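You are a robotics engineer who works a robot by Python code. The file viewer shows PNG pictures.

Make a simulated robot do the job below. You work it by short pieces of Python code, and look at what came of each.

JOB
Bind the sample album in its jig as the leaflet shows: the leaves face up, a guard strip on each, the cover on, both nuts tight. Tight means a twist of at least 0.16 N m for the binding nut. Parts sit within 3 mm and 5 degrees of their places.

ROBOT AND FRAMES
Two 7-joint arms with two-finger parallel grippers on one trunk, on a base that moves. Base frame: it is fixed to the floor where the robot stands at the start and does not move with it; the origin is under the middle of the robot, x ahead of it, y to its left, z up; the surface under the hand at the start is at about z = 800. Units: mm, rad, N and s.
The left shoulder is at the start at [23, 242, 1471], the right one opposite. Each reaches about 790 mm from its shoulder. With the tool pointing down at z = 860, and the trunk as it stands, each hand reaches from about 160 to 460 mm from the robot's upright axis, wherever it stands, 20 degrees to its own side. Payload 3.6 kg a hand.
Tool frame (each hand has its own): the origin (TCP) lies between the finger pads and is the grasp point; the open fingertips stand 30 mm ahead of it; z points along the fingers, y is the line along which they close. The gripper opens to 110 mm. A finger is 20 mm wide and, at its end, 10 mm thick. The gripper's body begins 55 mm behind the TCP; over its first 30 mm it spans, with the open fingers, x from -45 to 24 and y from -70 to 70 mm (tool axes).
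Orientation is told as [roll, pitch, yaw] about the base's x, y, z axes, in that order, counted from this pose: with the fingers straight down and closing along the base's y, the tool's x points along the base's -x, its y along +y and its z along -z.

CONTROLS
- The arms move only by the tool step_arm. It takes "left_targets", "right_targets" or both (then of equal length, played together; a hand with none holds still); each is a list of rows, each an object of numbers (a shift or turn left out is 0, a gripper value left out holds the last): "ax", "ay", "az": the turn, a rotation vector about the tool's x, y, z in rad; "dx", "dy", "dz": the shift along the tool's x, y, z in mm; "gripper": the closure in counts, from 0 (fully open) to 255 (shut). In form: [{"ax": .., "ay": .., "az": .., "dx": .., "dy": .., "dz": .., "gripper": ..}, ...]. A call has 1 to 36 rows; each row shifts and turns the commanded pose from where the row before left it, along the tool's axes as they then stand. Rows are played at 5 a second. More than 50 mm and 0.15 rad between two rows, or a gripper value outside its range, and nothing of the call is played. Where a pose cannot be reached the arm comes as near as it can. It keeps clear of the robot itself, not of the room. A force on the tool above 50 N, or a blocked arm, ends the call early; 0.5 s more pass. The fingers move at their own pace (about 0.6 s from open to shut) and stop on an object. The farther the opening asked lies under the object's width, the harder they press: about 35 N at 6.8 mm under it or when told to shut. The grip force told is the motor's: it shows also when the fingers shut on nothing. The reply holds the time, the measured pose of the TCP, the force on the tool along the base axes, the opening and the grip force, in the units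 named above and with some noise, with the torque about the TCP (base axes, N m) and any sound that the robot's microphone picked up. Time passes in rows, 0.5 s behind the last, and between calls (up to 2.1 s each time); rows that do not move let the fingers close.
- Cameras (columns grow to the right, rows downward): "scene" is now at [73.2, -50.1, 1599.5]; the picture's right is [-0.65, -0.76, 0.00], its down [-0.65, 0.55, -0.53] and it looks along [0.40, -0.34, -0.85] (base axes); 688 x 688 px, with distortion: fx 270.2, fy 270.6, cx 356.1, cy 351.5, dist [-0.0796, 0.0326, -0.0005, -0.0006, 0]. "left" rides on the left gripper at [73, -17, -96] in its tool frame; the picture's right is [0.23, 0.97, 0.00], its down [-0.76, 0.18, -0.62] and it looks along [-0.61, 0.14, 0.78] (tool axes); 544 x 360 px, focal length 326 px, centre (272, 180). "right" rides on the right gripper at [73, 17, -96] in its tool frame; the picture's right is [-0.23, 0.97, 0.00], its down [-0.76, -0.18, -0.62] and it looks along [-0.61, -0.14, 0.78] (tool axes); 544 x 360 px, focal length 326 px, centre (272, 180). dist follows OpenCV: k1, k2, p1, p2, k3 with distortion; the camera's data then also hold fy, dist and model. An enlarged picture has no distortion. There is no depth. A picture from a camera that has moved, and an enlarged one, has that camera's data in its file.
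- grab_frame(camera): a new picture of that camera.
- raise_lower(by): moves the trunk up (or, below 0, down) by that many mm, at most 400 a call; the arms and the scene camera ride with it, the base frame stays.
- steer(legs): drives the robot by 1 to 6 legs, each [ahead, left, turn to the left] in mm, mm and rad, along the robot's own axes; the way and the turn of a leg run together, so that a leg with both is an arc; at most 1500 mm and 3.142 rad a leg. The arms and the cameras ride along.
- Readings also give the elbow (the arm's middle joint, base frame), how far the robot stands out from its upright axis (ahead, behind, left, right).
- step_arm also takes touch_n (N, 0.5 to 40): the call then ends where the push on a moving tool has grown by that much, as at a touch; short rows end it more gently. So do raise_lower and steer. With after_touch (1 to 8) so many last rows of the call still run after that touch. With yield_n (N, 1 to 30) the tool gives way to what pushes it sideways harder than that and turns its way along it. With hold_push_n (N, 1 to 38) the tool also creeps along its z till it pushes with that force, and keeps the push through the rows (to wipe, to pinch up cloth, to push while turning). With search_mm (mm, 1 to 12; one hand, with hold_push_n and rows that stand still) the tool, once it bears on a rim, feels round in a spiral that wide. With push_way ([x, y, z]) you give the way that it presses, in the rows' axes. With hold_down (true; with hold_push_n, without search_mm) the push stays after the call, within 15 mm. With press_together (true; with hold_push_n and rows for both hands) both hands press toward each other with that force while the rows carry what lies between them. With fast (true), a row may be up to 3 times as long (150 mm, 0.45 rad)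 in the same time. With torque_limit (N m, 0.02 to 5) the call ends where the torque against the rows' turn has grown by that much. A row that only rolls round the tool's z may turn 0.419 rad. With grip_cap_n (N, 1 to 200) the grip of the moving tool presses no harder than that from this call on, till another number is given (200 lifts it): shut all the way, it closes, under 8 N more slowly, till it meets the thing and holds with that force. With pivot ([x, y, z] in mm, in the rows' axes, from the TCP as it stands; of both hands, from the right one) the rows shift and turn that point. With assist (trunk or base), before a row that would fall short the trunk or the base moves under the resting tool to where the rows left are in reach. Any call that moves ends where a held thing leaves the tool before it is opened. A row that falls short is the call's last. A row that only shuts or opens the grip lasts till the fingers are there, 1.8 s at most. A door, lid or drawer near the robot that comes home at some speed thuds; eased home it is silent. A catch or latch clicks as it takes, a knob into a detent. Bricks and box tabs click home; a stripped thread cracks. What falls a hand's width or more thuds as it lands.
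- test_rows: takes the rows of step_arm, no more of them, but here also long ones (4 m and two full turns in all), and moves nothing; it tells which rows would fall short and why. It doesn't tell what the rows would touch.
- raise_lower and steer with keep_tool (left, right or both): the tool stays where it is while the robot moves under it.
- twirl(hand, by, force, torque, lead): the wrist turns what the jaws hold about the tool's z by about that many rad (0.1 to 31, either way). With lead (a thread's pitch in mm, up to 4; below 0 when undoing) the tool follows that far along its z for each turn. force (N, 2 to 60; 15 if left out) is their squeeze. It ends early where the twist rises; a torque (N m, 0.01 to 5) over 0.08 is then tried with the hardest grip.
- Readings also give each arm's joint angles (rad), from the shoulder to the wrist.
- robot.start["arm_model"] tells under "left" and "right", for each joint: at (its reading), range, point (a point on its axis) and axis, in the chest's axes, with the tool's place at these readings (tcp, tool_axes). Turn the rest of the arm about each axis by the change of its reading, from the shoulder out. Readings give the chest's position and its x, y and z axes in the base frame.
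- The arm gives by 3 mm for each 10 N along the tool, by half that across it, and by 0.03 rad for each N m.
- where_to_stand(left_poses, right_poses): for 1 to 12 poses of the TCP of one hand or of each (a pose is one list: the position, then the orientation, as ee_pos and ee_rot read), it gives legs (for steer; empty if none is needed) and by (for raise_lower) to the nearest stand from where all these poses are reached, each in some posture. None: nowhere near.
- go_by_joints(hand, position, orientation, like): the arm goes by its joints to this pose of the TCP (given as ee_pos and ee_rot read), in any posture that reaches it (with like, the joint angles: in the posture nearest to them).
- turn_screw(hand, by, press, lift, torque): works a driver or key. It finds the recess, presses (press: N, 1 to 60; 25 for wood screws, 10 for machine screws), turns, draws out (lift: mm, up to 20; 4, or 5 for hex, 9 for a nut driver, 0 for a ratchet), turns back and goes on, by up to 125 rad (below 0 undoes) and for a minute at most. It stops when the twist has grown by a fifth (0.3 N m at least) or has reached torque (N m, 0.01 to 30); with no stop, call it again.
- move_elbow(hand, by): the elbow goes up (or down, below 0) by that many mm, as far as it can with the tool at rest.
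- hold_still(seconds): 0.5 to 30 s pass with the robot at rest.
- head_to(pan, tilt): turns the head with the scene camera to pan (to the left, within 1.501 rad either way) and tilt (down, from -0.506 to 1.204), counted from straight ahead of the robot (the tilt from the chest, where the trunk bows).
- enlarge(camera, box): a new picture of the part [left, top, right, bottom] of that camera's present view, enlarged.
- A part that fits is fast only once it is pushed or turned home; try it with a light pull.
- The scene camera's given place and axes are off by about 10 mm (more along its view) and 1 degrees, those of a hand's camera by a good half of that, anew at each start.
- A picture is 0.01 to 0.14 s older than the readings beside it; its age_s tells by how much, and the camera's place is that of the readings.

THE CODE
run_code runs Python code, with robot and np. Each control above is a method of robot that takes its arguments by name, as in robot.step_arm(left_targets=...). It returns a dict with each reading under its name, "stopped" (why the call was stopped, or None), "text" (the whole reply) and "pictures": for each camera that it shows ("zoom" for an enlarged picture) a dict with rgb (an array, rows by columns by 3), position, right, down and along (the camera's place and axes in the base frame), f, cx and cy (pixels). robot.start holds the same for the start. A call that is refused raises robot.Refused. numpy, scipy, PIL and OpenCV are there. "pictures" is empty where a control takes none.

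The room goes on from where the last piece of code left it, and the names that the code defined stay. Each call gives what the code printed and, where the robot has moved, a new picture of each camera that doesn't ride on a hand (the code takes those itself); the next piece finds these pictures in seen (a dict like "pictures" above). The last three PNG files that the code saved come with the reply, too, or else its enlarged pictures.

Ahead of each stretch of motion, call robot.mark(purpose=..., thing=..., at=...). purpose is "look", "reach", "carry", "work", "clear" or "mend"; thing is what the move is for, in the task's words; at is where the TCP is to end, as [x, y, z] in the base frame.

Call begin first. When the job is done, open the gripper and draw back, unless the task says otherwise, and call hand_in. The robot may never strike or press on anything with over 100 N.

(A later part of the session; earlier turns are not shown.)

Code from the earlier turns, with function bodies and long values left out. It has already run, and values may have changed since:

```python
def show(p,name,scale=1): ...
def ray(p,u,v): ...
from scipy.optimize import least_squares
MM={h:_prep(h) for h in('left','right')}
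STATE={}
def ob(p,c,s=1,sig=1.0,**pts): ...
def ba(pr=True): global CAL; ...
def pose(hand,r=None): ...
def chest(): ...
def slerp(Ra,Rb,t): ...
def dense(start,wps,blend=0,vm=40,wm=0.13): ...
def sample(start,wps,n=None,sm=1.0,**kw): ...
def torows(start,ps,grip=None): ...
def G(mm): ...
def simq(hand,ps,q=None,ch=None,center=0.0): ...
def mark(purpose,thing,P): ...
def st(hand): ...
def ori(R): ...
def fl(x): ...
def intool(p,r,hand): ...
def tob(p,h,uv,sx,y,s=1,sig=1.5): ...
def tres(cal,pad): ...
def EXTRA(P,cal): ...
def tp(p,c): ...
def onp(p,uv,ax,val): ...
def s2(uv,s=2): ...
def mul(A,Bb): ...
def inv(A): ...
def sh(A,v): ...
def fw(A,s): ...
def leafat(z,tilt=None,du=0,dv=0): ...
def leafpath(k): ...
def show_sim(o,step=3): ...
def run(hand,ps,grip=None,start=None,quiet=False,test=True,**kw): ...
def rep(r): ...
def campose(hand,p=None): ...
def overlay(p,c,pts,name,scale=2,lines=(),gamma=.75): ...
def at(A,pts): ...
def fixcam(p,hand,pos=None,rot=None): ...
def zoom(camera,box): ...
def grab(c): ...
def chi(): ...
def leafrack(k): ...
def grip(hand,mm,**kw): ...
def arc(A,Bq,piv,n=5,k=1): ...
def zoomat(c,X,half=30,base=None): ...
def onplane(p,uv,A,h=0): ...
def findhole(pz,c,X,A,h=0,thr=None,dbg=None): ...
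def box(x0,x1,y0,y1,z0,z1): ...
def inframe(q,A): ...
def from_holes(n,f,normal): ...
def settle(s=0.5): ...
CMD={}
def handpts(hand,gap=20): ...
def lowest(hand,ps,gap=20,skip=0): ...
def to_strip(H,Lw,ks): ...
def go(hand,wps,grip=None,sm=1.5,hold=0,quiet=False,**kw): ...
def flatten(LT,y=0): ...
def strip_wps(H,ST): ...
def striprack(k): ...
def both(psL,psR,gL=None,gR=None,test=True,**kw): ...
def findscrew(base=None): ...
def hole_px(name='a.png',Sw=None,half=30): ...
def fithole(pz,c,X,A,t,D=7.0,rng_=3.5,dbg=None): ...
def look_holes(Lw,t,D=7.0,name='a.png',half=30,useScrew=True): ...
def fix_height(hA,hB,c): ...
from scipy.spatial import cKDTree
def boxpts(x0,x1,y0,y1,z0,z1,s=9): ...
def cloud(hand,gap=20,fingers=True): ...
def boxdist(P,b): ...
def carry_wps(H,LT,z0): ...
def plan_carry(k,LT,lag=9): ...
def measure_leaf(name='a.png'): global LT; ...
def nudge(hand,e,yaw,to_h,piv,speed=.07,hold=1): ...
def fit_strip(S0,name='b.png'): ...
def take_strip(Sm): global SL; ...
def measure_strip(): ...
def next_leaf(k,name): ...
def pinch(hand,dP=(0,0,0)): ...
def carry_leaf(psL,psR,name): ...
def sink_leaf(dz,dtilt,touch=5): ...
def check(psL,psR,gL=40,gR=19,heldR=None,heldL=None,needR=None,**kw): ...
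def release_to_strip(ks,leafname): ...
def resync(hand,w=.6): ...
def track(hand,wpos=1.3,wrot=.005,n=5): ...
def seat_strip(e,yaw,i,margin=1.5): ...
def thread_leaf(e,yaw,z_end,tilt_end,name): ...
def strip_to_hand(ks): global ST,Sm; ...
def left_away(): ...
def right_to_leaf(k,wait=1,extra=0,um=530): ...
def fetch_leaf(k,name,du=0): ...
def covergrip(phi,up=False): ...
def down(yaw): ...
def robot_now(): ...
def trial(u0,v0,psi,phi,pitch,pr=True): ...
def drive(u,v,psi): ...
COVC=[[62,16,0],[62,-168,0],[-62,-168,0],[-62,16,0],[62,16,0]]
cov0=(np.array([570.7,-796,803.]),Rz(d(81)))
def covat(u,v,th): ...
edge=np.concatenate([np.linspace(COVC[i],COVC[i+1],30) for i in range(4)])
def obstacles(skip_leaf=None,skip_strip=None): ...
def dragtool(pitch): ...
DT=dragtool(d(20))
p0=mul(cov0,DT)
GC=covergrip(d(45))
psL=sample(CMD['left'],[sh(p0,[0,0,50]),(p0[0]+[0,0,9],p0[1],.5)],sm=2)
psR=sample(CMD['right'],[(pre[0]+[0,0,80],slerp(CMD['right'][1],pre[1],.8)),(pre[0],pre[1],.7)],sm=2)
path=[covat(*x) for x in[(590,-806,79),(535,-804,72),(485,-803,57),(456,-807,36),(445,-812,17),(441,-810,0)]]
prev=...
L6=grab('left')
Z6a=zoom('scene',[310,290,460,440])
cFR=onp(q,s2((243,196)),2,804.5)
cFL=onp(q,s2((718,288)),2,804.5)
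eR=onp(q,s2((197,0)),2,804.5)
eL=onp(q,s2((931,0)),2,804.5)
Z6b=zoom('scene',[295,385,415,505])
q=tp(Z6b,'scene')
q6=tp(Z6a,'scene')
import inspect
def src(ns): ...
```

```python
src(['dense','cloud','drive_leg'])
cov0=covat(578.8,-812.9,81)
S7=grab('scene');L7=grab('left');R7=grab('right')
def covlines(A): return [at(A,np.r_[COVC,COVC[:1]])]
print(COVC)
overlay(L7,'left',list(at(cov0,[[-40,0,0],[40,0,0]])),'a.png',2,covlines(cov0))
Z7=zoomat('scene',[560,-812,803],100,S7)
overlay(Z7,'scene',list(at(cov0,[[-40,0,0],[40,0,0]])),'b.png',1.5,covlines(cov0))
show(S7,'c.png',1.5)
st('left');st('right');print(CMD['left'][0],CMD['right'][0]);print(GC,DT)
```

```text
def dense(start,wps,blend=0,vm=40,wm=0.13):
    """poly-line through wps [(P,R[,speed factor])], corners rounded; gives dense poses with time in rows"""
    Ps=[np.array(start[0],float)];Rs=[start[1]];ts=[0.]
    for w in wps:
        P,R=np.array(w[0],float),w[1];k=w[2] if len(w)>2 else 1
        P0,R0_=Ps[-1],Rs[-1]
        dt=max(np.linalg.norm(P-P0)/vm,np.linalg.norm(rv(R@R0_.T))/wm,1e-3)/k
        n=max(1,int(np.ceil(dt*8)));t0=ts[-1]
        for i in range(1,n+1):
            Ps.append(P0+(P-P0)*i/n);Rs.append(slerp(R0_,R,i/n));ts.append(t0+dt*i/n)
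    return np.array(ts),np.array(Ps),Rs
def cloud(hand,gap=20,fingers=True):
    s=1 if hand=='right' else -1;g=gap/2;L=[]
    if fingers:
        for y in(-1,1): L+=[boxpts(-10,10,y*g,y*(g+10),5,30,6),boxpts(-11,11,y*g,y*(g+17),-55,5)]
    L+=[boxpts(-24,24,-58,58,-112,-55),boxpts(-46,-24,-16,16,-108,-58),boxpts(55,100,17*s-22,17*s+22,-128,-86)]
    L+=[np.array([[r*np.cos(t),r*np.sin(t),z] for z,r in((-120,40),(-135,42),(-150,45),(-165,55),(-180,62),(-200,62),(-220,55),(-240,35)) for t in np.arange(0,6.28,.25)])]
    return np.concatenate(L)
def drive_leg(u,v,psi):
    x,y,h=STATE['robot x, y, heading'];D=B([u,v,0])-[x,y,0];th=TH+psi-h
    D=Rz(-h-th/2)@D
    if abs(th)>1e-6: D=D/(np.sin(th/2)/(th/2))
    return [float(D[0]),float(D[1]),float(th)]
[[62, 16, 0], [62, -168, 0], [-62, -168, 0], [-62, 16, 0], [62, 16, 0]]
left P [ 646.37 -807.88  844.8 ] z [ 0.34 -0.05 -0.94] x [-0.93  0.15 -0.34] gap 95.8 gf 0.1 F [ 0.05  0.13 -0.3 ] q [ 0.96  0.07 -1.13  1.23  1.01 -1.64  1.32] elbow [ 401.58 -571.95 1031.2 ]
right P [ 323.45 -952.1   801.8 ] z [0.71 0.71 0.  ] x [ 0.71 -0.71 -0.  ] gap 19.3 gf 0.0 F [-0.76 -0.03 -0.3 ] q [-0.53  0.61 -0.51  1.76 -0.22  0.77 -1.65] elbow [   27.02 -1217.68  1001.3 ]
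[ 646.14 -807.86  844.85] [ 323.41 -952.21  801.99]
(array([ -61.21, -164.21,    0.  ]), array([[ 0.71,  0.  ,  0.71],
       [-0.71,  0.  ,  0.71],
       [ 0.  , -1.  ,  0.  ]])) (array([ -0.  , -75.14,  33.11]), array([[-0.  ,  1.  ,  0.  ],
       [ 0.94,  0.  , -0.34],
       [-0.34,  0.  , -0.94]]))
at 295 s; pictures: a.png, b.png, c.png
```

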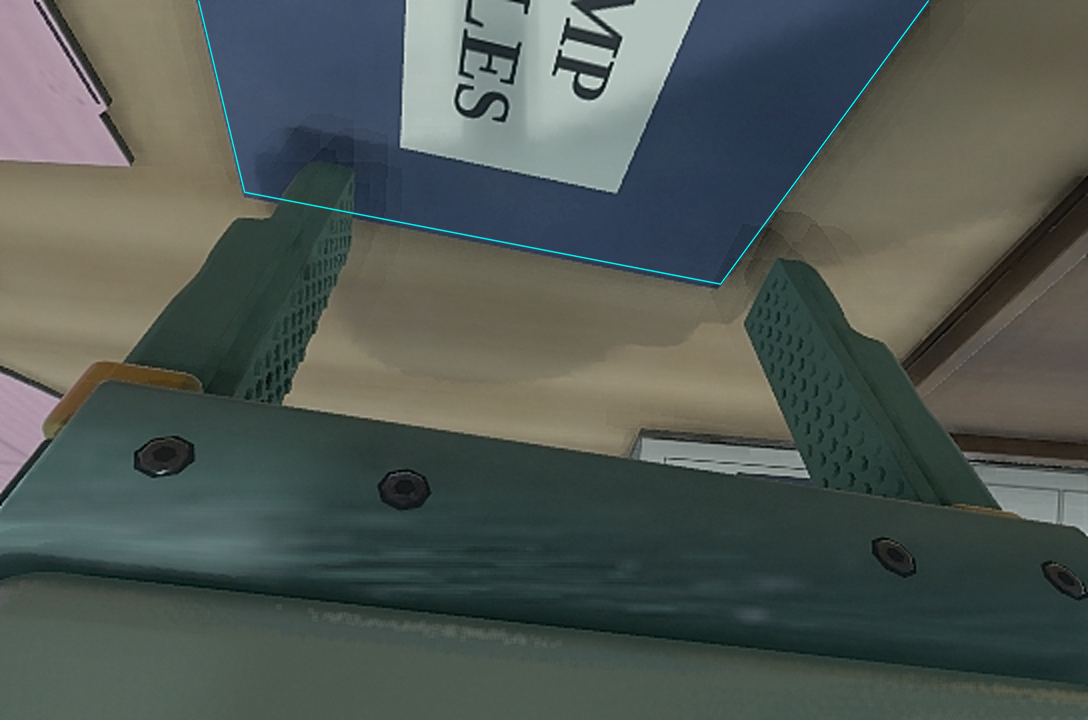

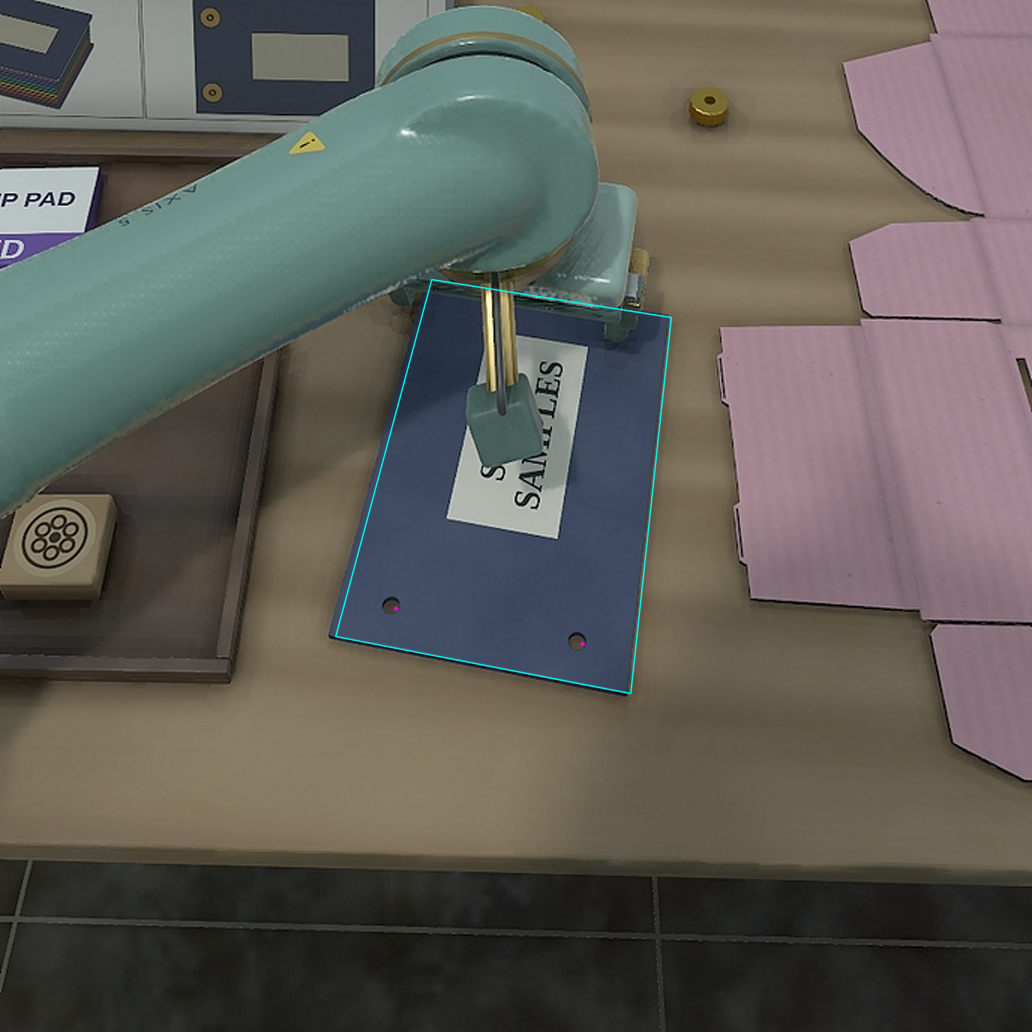

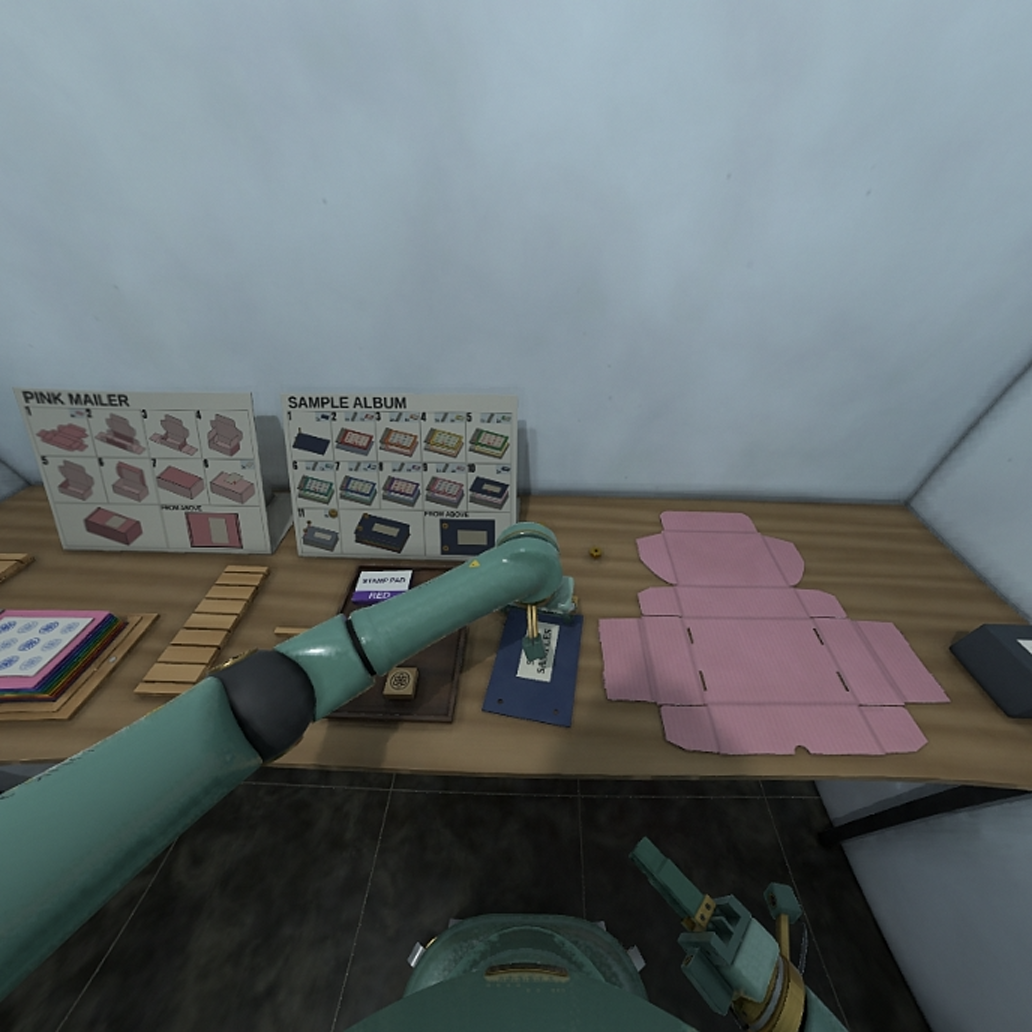

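```python
cov0=covat(579,-812.3,80.7)
path=[cov0,covat(535,-804,72),covat(485,-803,57),covat(456,-807,36),covat(445,-812,17),covat(441,-810,0)]
p0=mul(cov0,DT)
print(p0)
psD=sample(p0,[mul(c_,DT)+(.45,) for c_ in path[1:]],sm=1.5)
print(len(psD))
o=simq('left',[sh(p0,[0,0,5]),p0]+psD)
for q,ep,er,el,wr in o[::2]: print(q.round(2),round(ep,1),el.round())
print(MM['left']['rg'].T)
ce=np.array([[x,y,0] for x,y in [(62,y) for y in np.linspace(16,-168,30)]+[(x,-168) for x in np.linspace(62,-62,30)]+[(-62,y) for y in np.linspace(-168,16,30)]+[(x,16) for x in np.linspace(-62,62,30)]])
O2={'tray':[479,753,-697,-470,800,836],'mailer':[517,655,-1200,-911,800,806],'flap':[450,517,-1300,-987,800,806]}
for P_ in psD:
    A=mul(P_,inv(DT));E=at(A,ce)
    print(at(A,[0,-76,0])[0].round(),{k:round(boxdist(E,v)) for k,v in O2.items()},'hand R',round(cKDTree(at(CMD['right'],cloud('right',19))).query(E)[0].min()), 'tips',at(P_,[[10,53,30],[10,-53,30]])[:,0].round())
```

```text
(array([ 578.15, -812.16,  836.11]), array([[-0.93,  0.16,  0.34],
       [ 0.15,  0.99, -0.06],
       [-0.34,  0.  , -0.94]]))
26
[ 0.85  0.14 -1.17  1.52  1.   -1.81  1.53] 0.0 [ 374. -549. 1005.]
[ 0.83  0.15 -1.18  1.53  0.99 -1.79  1.52] 0.0 [ 371. -545. 1002.]
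[ 0.8   0.22 -1.21  1.68  1.01 -1.81  1.48] 0.0 [ 360. -523.  995.]
[ 0.77  0.27 -1.24  1.77  1.02 -1.8   1.42] 0.0 [ 353. -508.  993.]
[ 0.76  0.31 -1.27  1.85  1.03 -1.79  1.34] 0.0 [ 347. -497.  991.]
[ 0.76  0.34 -1.3   1.9   1.04 -1.76  1.25] 0.0 [ 345. -488.  992.]
[ 0.77  0.36 -1.32  1.92  1.06 -1.71  1.14] 0.0 [ 346. -482.  995.]
[ 0.78  0.38 -1.33  1.94  1.08 -1.68  1.03] 0.0 [ 347. -476.  998.]
[ 0.79  0.39 -1.35  1.95  1.1  -1.64  0.91] 0.0 [ 348. -472. 1001.]
[ 0.81  0.4  -1.36  1.94  1.14 -1.61  0.79] 0.0 [ 352. -470. 1005.]
[ 0.83  0.41 -1.38  1.94  1.18 -1.58  0.66] 0.0 [ 355. -468. 1008.]
[ 0.84  0.41 -1.39  1.93  1.23 -1.55  0.53] 0.0 [ 358. -467. 1012.]
[ 0.86  0.42 -1.39  1.91  1.28 -1.53  0.4 ] 0.0 [ 362. -465. 1016.]
[ 0.88  0.42 -1.4   1.9   1.33 -1.52  0.27] 0.0 [ 365. -465. 1020.]
[[-1.15 -0.4  -2.57  0.03 -2.86 -2.86 -3.  ]
 [ 2.97  2.57  2.57  2.51  2.86  2.86  3.  ]]
[ 573. -811.  803.] {'tray': 36, 'mailer': 22, 'flap': 121} hand R 146 tips [583. 563.]
[ 558. -808.  803.] {'tray': 30, 'mailer': 21, 'flap': 121} hand R 137 tips [570. 546.]
[ 542. -805.  803.] {'tray': 24, 'mailer': 20, 'flap': 119} hand R 130 tips [557. 527.]
[ 528. -804.  803.] {'tray': 22, 'mailer': 17, 'flap': 114} hand R 125 tips [547. 510.]
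[ 517. -804.  803.] {'tray': 21, 'mailer': 14, 'flap': 107} hand R 123 tips [538. 496.]
[ 506. -803.  803.] {'tray': 21, 'mailer': 11, 'flap': 97} hand R 122 tips [530. 483.]
[ 495. -803.  803.] {'tray': 22, 'mailer': 8, 'flap': 88} hand R 122 tips [522. 469.]
[ 486. -803.  803.] {'tray': 23, 'mailer': 6, 'flap': 82} hand R 121 tips [515. 457.]
[ 480. -804.  803.] {'tray': 23, 'mailer': 3, 'flap': 79} hand R 120 tips [512. 449.]
[ 476. -804.  803.] {'tray': 23, 'mailer': 8, 'flap': 76} hand R 119 tips [510. 442.]
[ 471. -805.  803.] {'tray': 22, 'mailer': 14, 'flap': 74} hand R 116 tips [507. 435.]
[ 467. -806.  803.] {'tray': 22, 'mailer': 19, 'flap': 72} hand R 113 tips [505. 428.]
[ 462. -806.  803.] {'tray': 22, 'mailer': 24, 'flap': 71} hand R 108 tips [502. 422.]
[ 458. -807.  803.] {'tray': 21, 'mailer': 27, 'flap': 69} hand R 102 tips [500. 415.]
[ 455. -808.  803.] {'tray': 20, 'mailer': 29, 'flap': 68} hand R 97 tips [499. 411.]
[ 453. -808.  803.] {'tray': 17, 'mailer': 29, 'flap': 68} hand R 91 tips [498. 407.]
[ 451. -809.  803.] {'tray': 14, 'mailer': 29, 'flap': 69} hand R 86 tips [498. 404.]
[ 449. -810.  803.] {'tray': 11, 'mailer': 28, 'flap': 71} hand R 79 tips [497. 401.]
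[ 447. -811.  803.] {'tray': 9, 'mailer': 26, 'flap': 74} hand R 72 tips [497. 397.]
[ 445. -812.  803.] {'tray': 9, 'mailer': 24, 'flap': 77} hand R 66 tips [496. 395.]
[ 444. -812.  803.] {'tray': 10, 'mailer': 22, 'flap': 80} hand R 60 tips [496. 393.]
[ 444. -811.  803.] {'tray': 12, 'mailer': 20, 'flap': 82} hand R 55 tips [496. 391.]
[ 443. -811.  803.] {'tray': 15, 'mailer': 17, 'flap': 84} hand R 51 tips [495. 390.]
[ 442. -810.  803.] {'tray': 17, 'mailer': 15, 'flap': 85} hand R 48 tips [495. 389.]
[ 441. -810.  803.] {'tray': 20, 'mailer': 16, 'flap': 85} hand R 46 tips [494. 388.]
[ 441. -810.  803.] {'tray': 21, 'mailer': 17, 'flap': 85} hand R 46 tips [494. 388.]
at 295 s; pictures: none, as the robot has not moved
```

```python
mark('reach','cover',p0[0])
go('left',[sh(p0,[8,0,7])+(.6,),sh(p0,[0,0,3.5])+(.25,)],sm=1.5)
L8=grab('left');overlay(L8,'left',[],'a.png',1.5,covlines(cov0))
Z8=zoomat('scene',[560,-812,803],100)
overlay(Z8,'scene',list(at(cov0,[[-40,0,0],[40,0,0]])),'b.png',1,covlines(cov0))
print(STATE['left_torque'])
```

```text
left P [ 578.21 -810.72  839.5 ] z [ 0.34 -0.06 -0.94] x [-0.93  0.15 -0.35] gap 95.8 gf 0.1 F [-0.62 -1.51 -1.  ] q [ 0.84  0.13 -1.16  1.52  0.99 -1.81  1.53] elbow [ 370.71 -551.86 1003.1 ]
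[0.01, 0.03, -0.01]
at 297 s; pictures: scene, a.png, b.png
```

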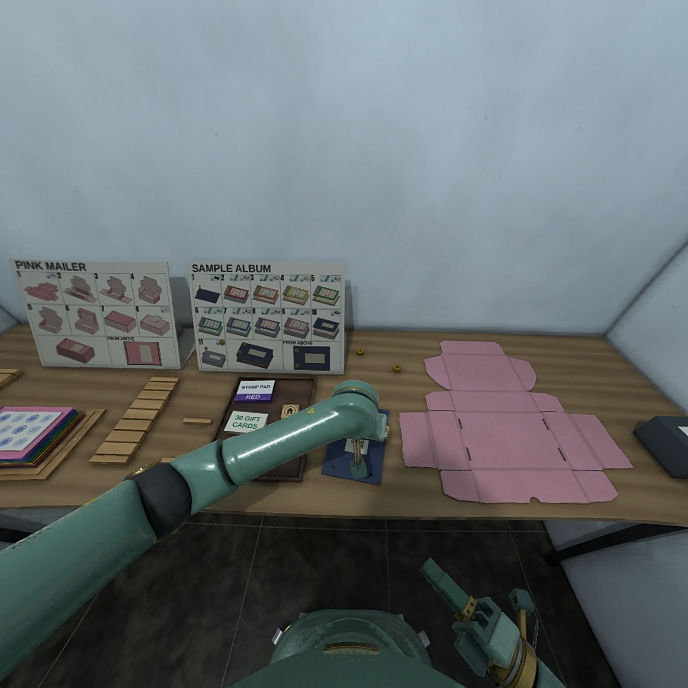

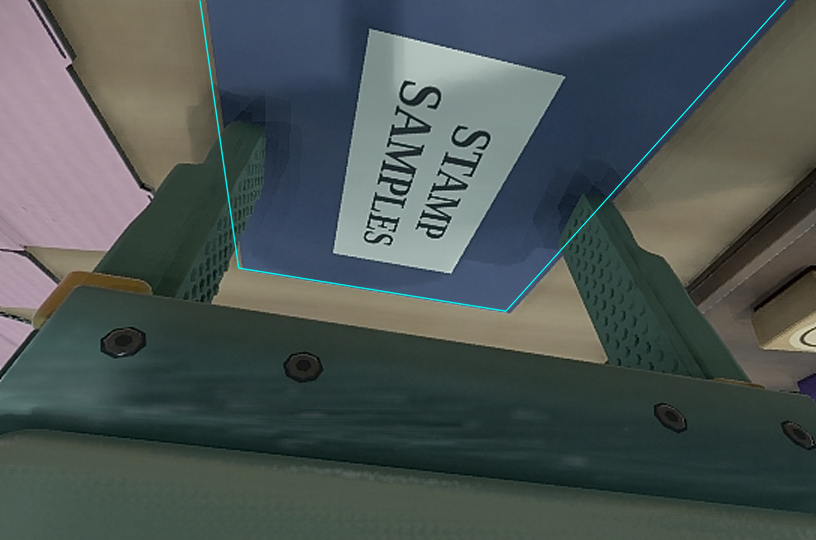

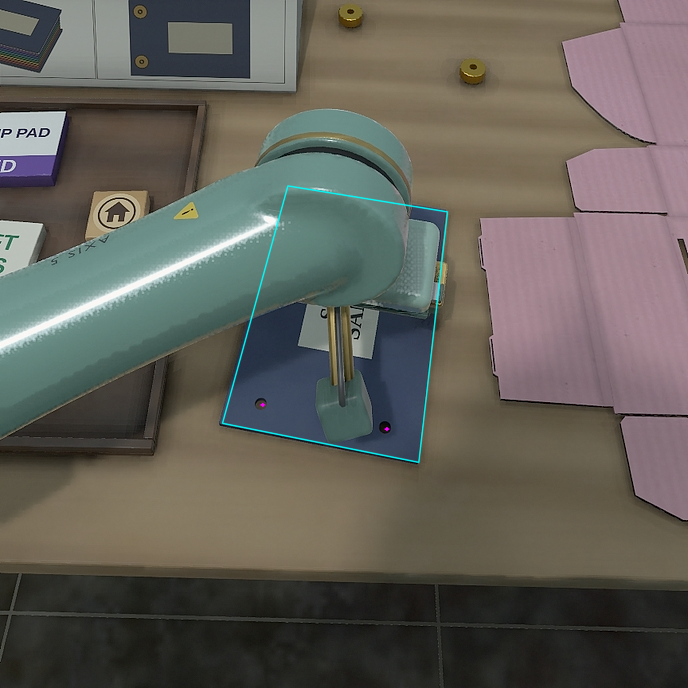

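```python
path=[cov0,covat(535,-801,72),covat(485,-798,57),covat(456,-805,36),covat(445,-814,17),covat(441,-810,0)]
up=[0,0,3.5]
s0=CMD['left']
psD=sample(s0,[sh(mul(c_,DT),up)+(.5,) for c_ in path[1:4]],sm=1.5)
pw=fl(p0[1].T@[0,0,-1])
mark('work','cover',mul(path[3],DT)[0])
r=run('left',[s0]*3+psD,start=s0,hold_push_n=11,push_way=pw,hold_down=True)
print(r['text'])
print(psD[-1][0],STATE['left_torque'])
L8=grab('left');cv=mul(pose('left'),inv(DT));cv=covat(*at(cv,[0,-76,0])[0][:2],np.degrees(np.arctan2(cv[1][1,0],cv[1][0,0])))
overlay(L8,'left',[],'a.png',1.5,covlines(cv))
Z8=zoomat('scene',[480,-812,803],100)
overlay(Z8,'scene',list(at(cv,[[-40,0,0],[40,0,0]])),'b.png',1.5,covlines(cv))
```

```text
left P [ 455.78 -804.79  835.  ] z [ 0.21 -0.28 -0.94] x [-0.56  0.75 -0.35] gap 95.8 gf 0.0 F [ 2.31 -0.68  8.9 ] q [ 0.76  0.39 -1.32  1.95  1.08 -1.66  0.95] elbow [ 340.74 -473.69  996.6 ]
t: 300.7
left_ee_pos: [70.5, -922.2, 835.0]
left_ee_rot: [0.0, -0.357, -1.373]
left_ft_force: [1.8, -1.6, 8.9]
left_still pressing with: 11
left_torque: [-0.1, 0.0, 0.25]
left_finger_gap: 95.8
left_finger_force: 0.0
left_joint angles: [0.761, 0.389, -1.323, 1.951, 1.079, -1.66, 0.948]
left_elbow: [107.1, -573.6, 996.6]
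right_ee_pos: [-112.1, -999.2, 801.9]
right_ee_rot: [-1.571, -0.002, 1.917]
right_ft_force: [0.3, -0.8, 0.1]
right_torque: [-0.02, -0.01, 0.0]
right_finger_gap: 19.3
right_finger_force: 0.0
right_joint angles: [-0.534, 0.607, -0.51, 1.758, -0.216, 0.771, -1.651]
right_elbow: [-493.1, -1113.7, 1001.3]
left joints allow a turn about the tool's z of: [4.887, -2.618]
trunk travel left (down, up): [-344.0, 419.0]
robot x, y, heading: [-251.2, -775.2, -0.424]
stands out: [416.0, 311.0, 396.0, 485.0]
chest position: [-218.2, -792.1, 1231.4]
chest axes: [[0.904, -0.413, -0.1108], [0.4156, 0.9096, 0.0002], [0.1007, -0.0462, 0.9938]]
head pan, tilt: [-0.002, 0.75]
[ 455.49 -804.3   839.61] [-0.1, 0.0, 0.25]
at 301 s; pictures: scene, a.png, b.png
```

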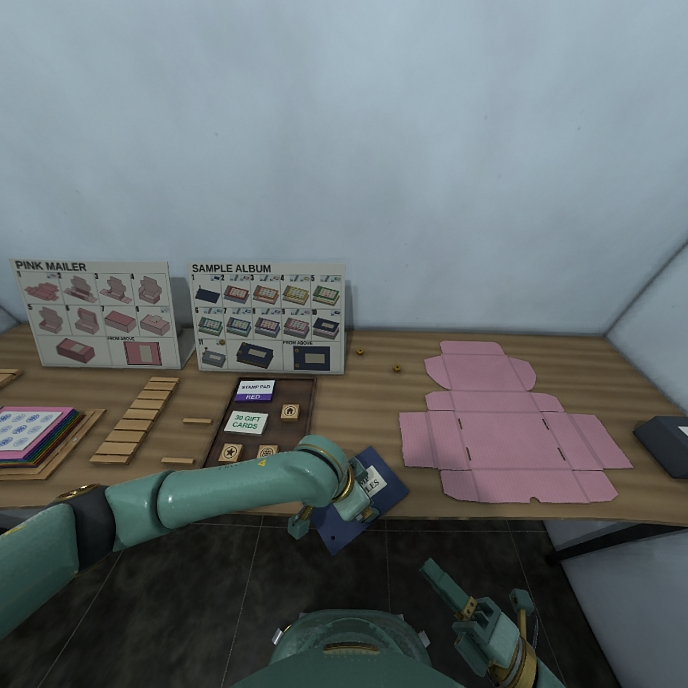

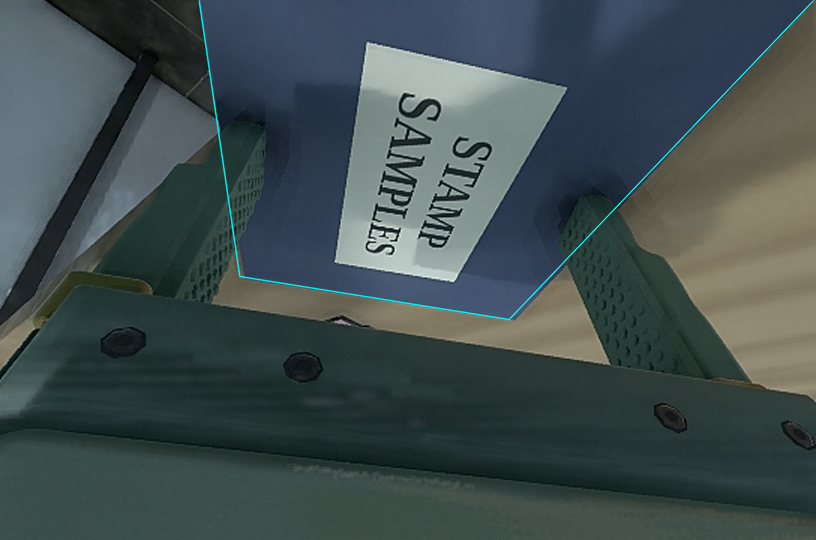

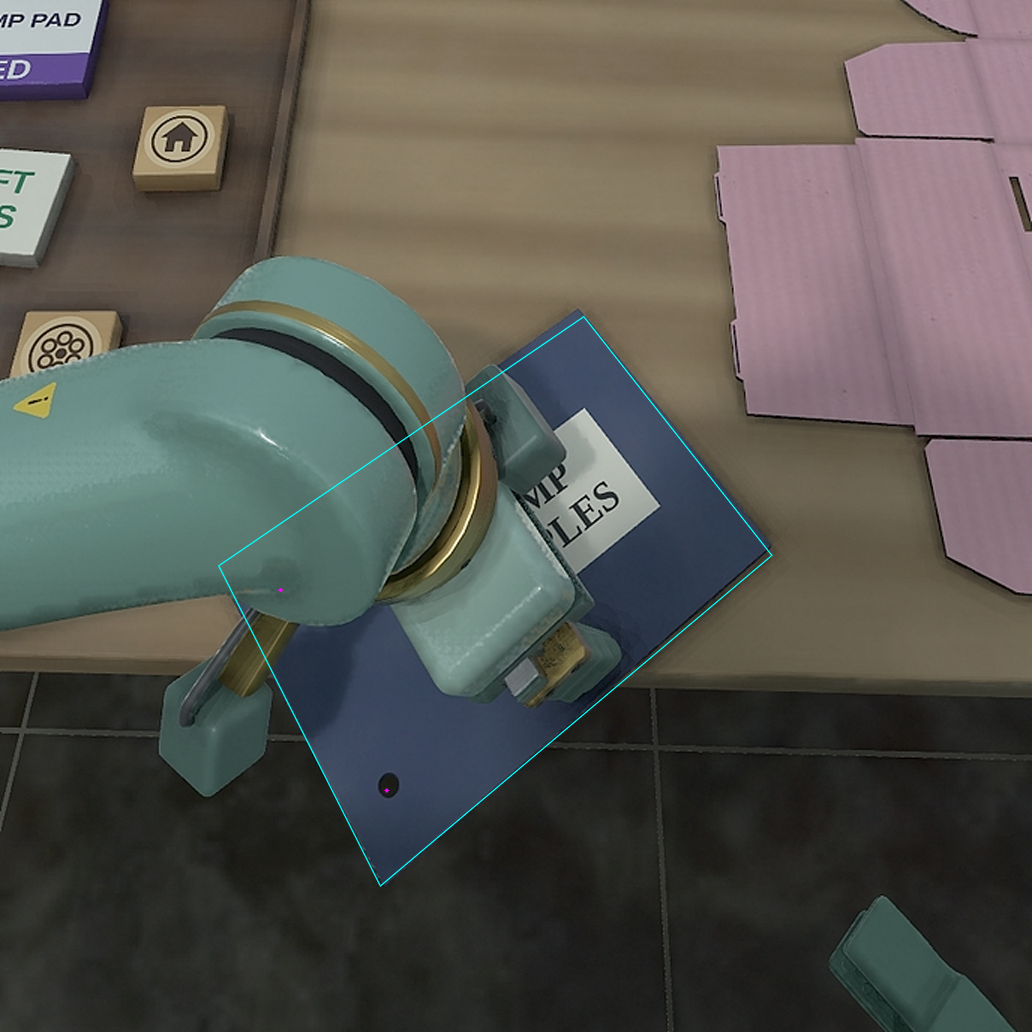

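```python
s0=psD[-1]
path[-1]=covat(440,-810,-0.8)
psD2=sample(s0,[sh(mul(c_,DT),up)+(.55,) for c_ in path[4:]],sm=1.5)
mark('work','cover',mul(path[-1],DT)[0])
r=run('left',psD2,start=s0,hold_push_n=11,push_way=pw,hold_down=True)
print(psD2[-1][0],STATE['left_torque'])
L8=grab('left');cv=mul(pose('left'),inv(DT));cv=covat(*at(cv,[0,-76,0])[0][:2],np.degrees(np.arctan2(cv[1][1,0],cv[1][0,0])))
print(cv)
overlay(L8,'left',[],'a.png',1.5,covlines(cv))
Z8=zoomat('scene',[420,-850,803],100)
EDGE=[np.array([[416,v_,801] for v_ in np.linspace(-1100,-600,30)])]
overlay(Z8,'scene',list(at(cv,[[-40,0,0],[40,0,0]])),'b.png',1.5,covlines(cv)+EDGE)
R8=grab('right');overlay(R8,'right',[],'c.png',2,covlines(cv)+EDGE)
```

```text
left P [ 440.41 -811.34  835.3 ] z [ 0.   -0.35 -0.94] x [-0.    0.94 -0.35] gap 95.8 gf 0.1 F [ 0.78 -0.96 11.8 ] q [ 0.87  0.41 -1.38  1.9   1.33 -1.52  0.24] elbow [ 363.02 -466.32 1017.5 ]
[ 440.01 -809.14  839.61] [0.0, 0.1, 0.38]
(array([ 440.35, -736.44,  803.  ]), array([[ 1., -0.,  0.],
       [ 0.,  1.,  0.],
       [ 0.,  0.,  1.]]))
at 303 s; pictures: scene, a.png, b.png, c.png
```

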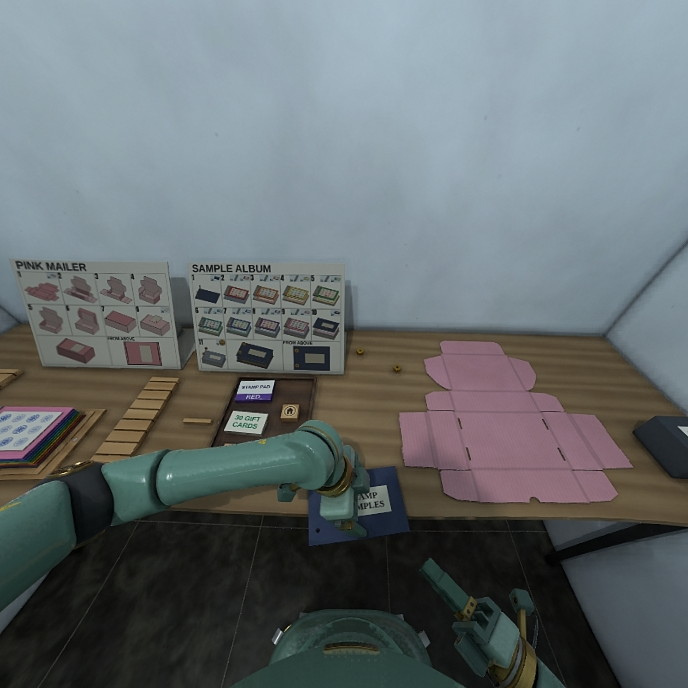

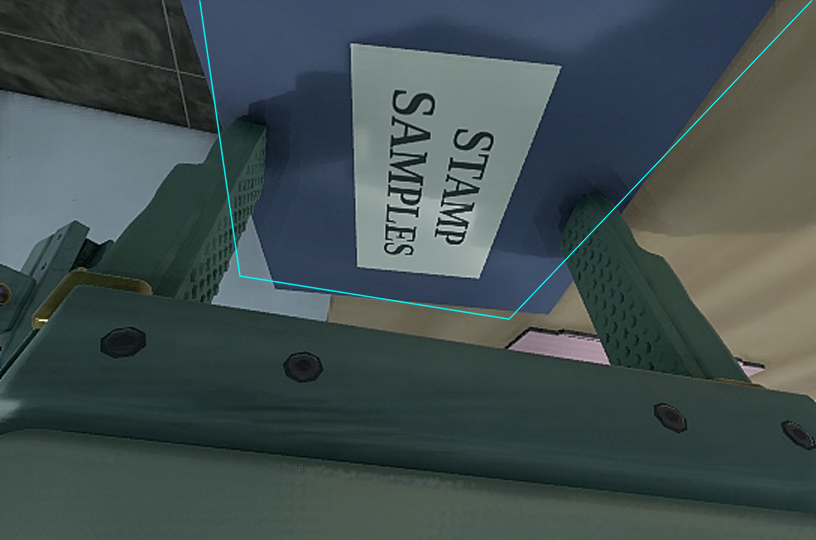

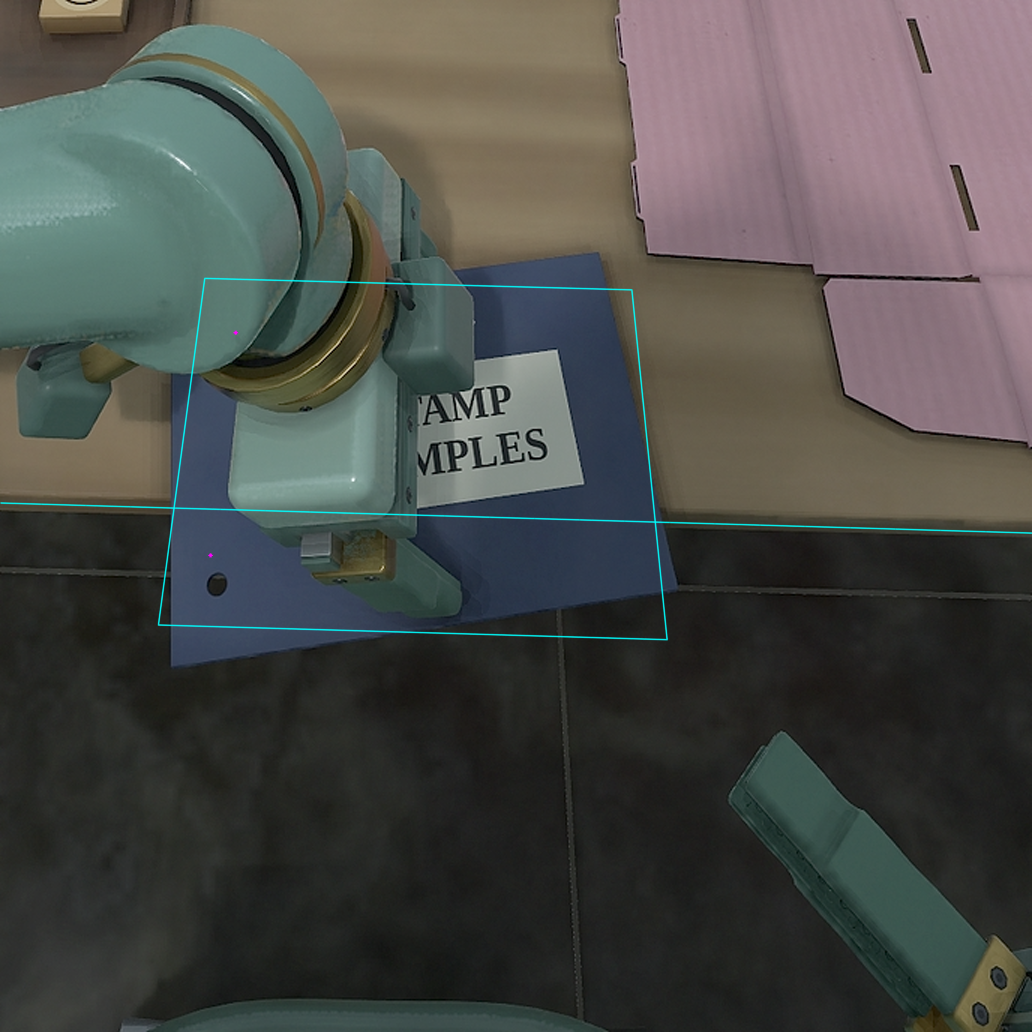

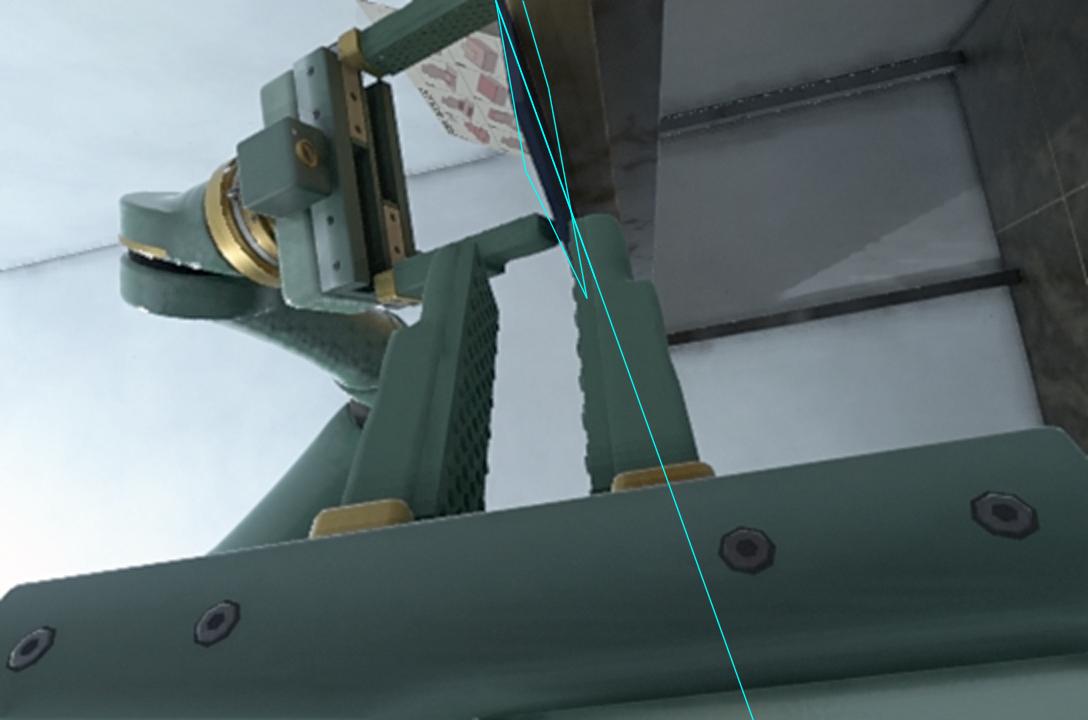

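```python
def fitcover(q,obs,x0,z=804):
    """obs: [(point in the cover's frame, pixel)]"""
    W_=np.array([onp(q,uv,2,z)[:2] for _,uv in obs]);Pc=np.array([p_ for p_,_ in obs],float)
    def f(x): return (at(covat(*x),np.c_[Pc,np.zeros(len(Pc))])[:,:2]-W_).ravel()
    s_=least_squares(f,x0);print(W_,s_.x,s_.fun.round(1));return s_.x
q8=tp(Z8,'scene')
x=fitcover(q8,[((-62,16),s2((171,665),1.5)),((-62,-168),s2((678,589),1.5)),((62,-168),s2((598,253),1.5)),((-40,0),s2((217,583),1.5))],[440,-810,9])
for uv in[(60,499),(700,515),(1000,522)]: print('edge',onp(q8,s2(uv,1.5),2,801))
qL8=tp(L8,'left')
x2=fitcover(qL8,[((-62,-168),s2((275,289),1.5)),((62,-168),s2((551,314),1.5))],[440,-810,9])
```

```text
[[ 366.38 -727.19]
 [ 393.71 -910.39]
 [ 517.37 -891.16]
 [ 391.33 -740.32]] [ 441.82 -809.51    8.56] [ 0.4 -0.6  0.5  0.7 -0.5 -0.1 -0.4  0. ]
edge [ 417.77 -676.04  801.  ]
edge [ 418.66 -922.47  801.  ]
edge [  419.24 -1037.59   801.  ]
[[ 393.82 -909.86]
 [ 517.56 -891.58]] [ 442.24 -809.7     8.4 ] [ 0.5  0.1 -0.5 -0.1]
at 303 s; pictures: none, as the robot has not moved
```

```python
s0=psD2[-1]
M=mul(covat(434,-809.6,3.2),inv(covat(442,-809.6,8.5)))
tgt=mul(M,s0)
psD3=sample(s0,[tgt+(.25,)],sm=1)
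mark('work','cover',tgt[0]-[0,0,4])
r=run('left',psD3,start=s0,hold_push_n=11,push_way=pw,hold_down=True)
print(tgt[0],STATE['left_torque'])
cv=covat(434,-809.6,3.5)
L8=grab('left');overlay(L8,'left',[],'a.png',1.5,covlines(cv))
Z8=zoomat('scene',[420,-850,803],100)
overlay(Z8,'scene',list(at(cv,[[-40,0,0],[40,0,0]])),'b.png',1.5,covlines(cv)+EDGE)
R8=zoom('right',[200,0,380,120]);show(R8,'c.png',2)
```

```text
left P [ 431.99 -810.11  836.3 ] z [-0.03 -0.35 -0.94] x [ 0.09  0.93 -0.35] gap 95.8 gf 0.0 F [ 1.85 -1.12 13.5 ] q [ 0.87  0.42 -1.4   1.9   1.37 -1.52  0.15] elbow [ 364.95 -466.19 1019.1 ]
[ 432.06 -808.95  839.61] [0.04, 0.14, 0.27]
at 304 s; pictures: scene, a.png, b.png, c.png
```

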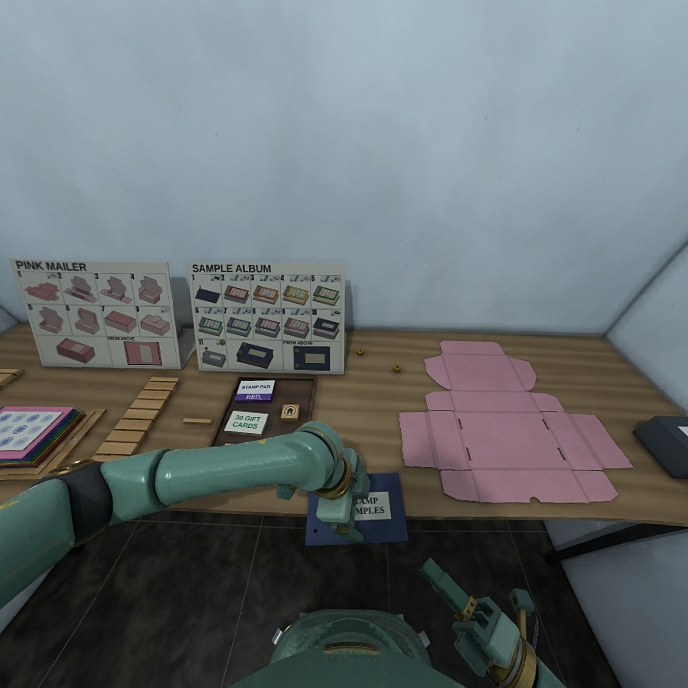

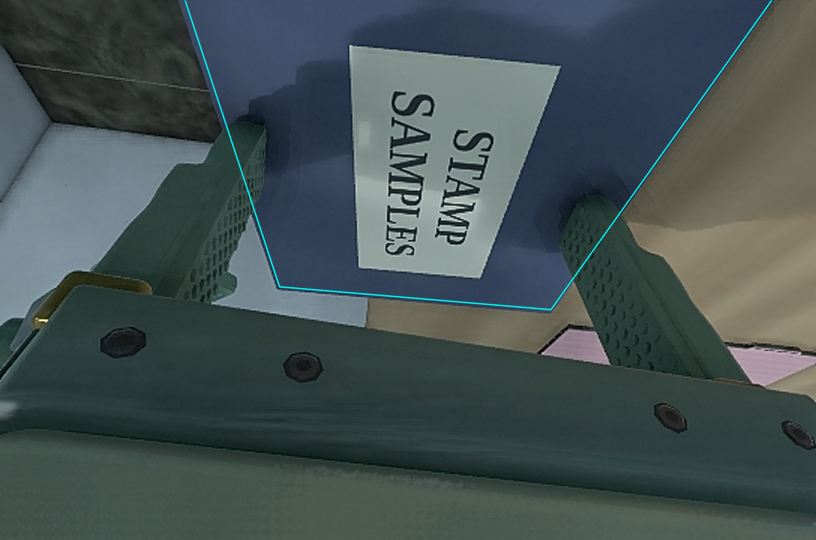

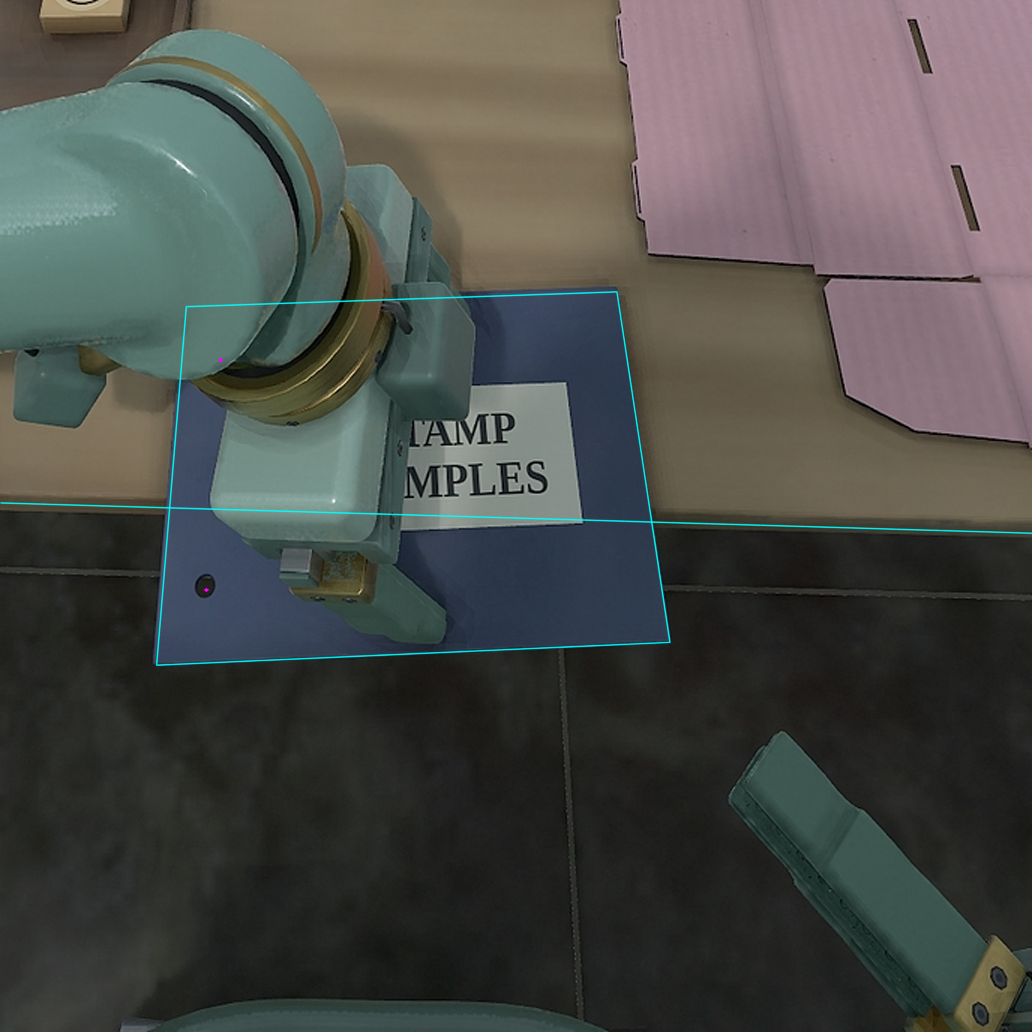

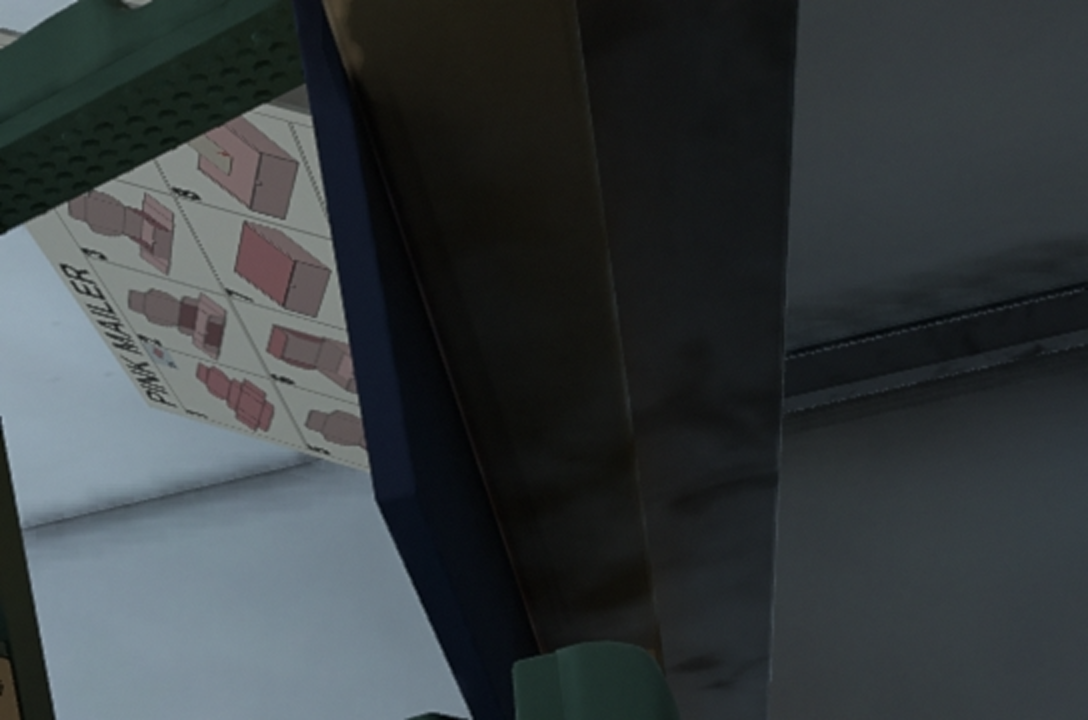

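```python
cv=covat(434.6,-809.2,3.5)
corner=at(cv,[-62,-168,0])[0];print(corner)
qR=tp(R8,'right')
for uv in[(375,497),(414,494)]:
    o_,dd=ray(qR,*s2(uv));t_=((corner-o_)[:2]@dd[:2])/(dd[:2]@dd[:2]);print(o_+dd*t_)
pg=mul(cv,GC);print(pg)
cl=cloud('right',19)
Ap=at(pg,cl);print('table clearance fingers',boxdist(at(pg,cl[cl[:,2]>-50]),[416,1000,-1670,395,770,802]),'all',boxdist(Ap,[416,1000,-1670,395,700,802]))
print('hands',cKDTree(at(pose('left'),cloud('left',96))).query(Ap)[0].min())
for hgt in(0,40,80,110,140):
    o=simq('right',sample(CMD['right'],[pg,sh(pg,[0,0,hgt+.1])]));print(hgt,o[-1][0].round(2),o[-1][1].round(1),o[-1][3].round())
print(MM['right']['rg'].T)
print(chest(),robot_now())
```

```text
[ 378.33 -904.81  803.  ]
[ 379.34 -905.25  803.1 ]
[ 378.88 -905.05  799.61]
(array([ 378.89, -900.99,  803.  ]), array([[ 0.75,  0.  ,  0.66],
       [-0.66,  0.  ,  0.75],
       [ 0.  , -1.  ,  0.  ]]))
table clearance fingers 9.745582580149232 all 9.745582580149232
hands 47.22431692764528
0 [-0.31  0.54 -0.63  1.72 -0.22  0.6  -1.52] 0.0 [   73. -1199.   968.]
40 [-0.36  0.6  -0.6   1.9  -0.18  0.47 -1.48] 0.0 [   64. -1214.   981.]
80 [-0.4   0.65 -0.57  2.06 -0.14  0.34 -1.43] 0.0 [   59. -1228.   992.]
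110 [-0.43  0.68 -0.55  2.18 -0.1   0.25 -1.4 ] 0.0 [   56. -1236.  1000.]
140 [-0.45  0.71 -0.52  2.29 -0.07  0.15 -1.36] 0.0 [   55. -1244.  1007.]
[[-1.15 -0.4  -2.57  0.03 -2.86 -2.86 -3.  ]
 [ 2.97  2.57  2.57  2.51  2.86  2.86  3.  ]]
(array([ 140.01, -809.89, 1231.6 ]), array([[ 0.99, -0.01,  0.11],
       [ 0.01,  1.  ,  0.  ],
       [-0.11,  0.  ,  0.99]])) (array([ 102.2 , -808.42,    0.  ]), array([[ 1.  , -0.01,  0.  ],
       [ 0.01,  1.  ,  0.  ],
       [ 0.  ,  0.  ,  1.  ]]))
at 304 s; pictures: none, as the robot has not moved
```

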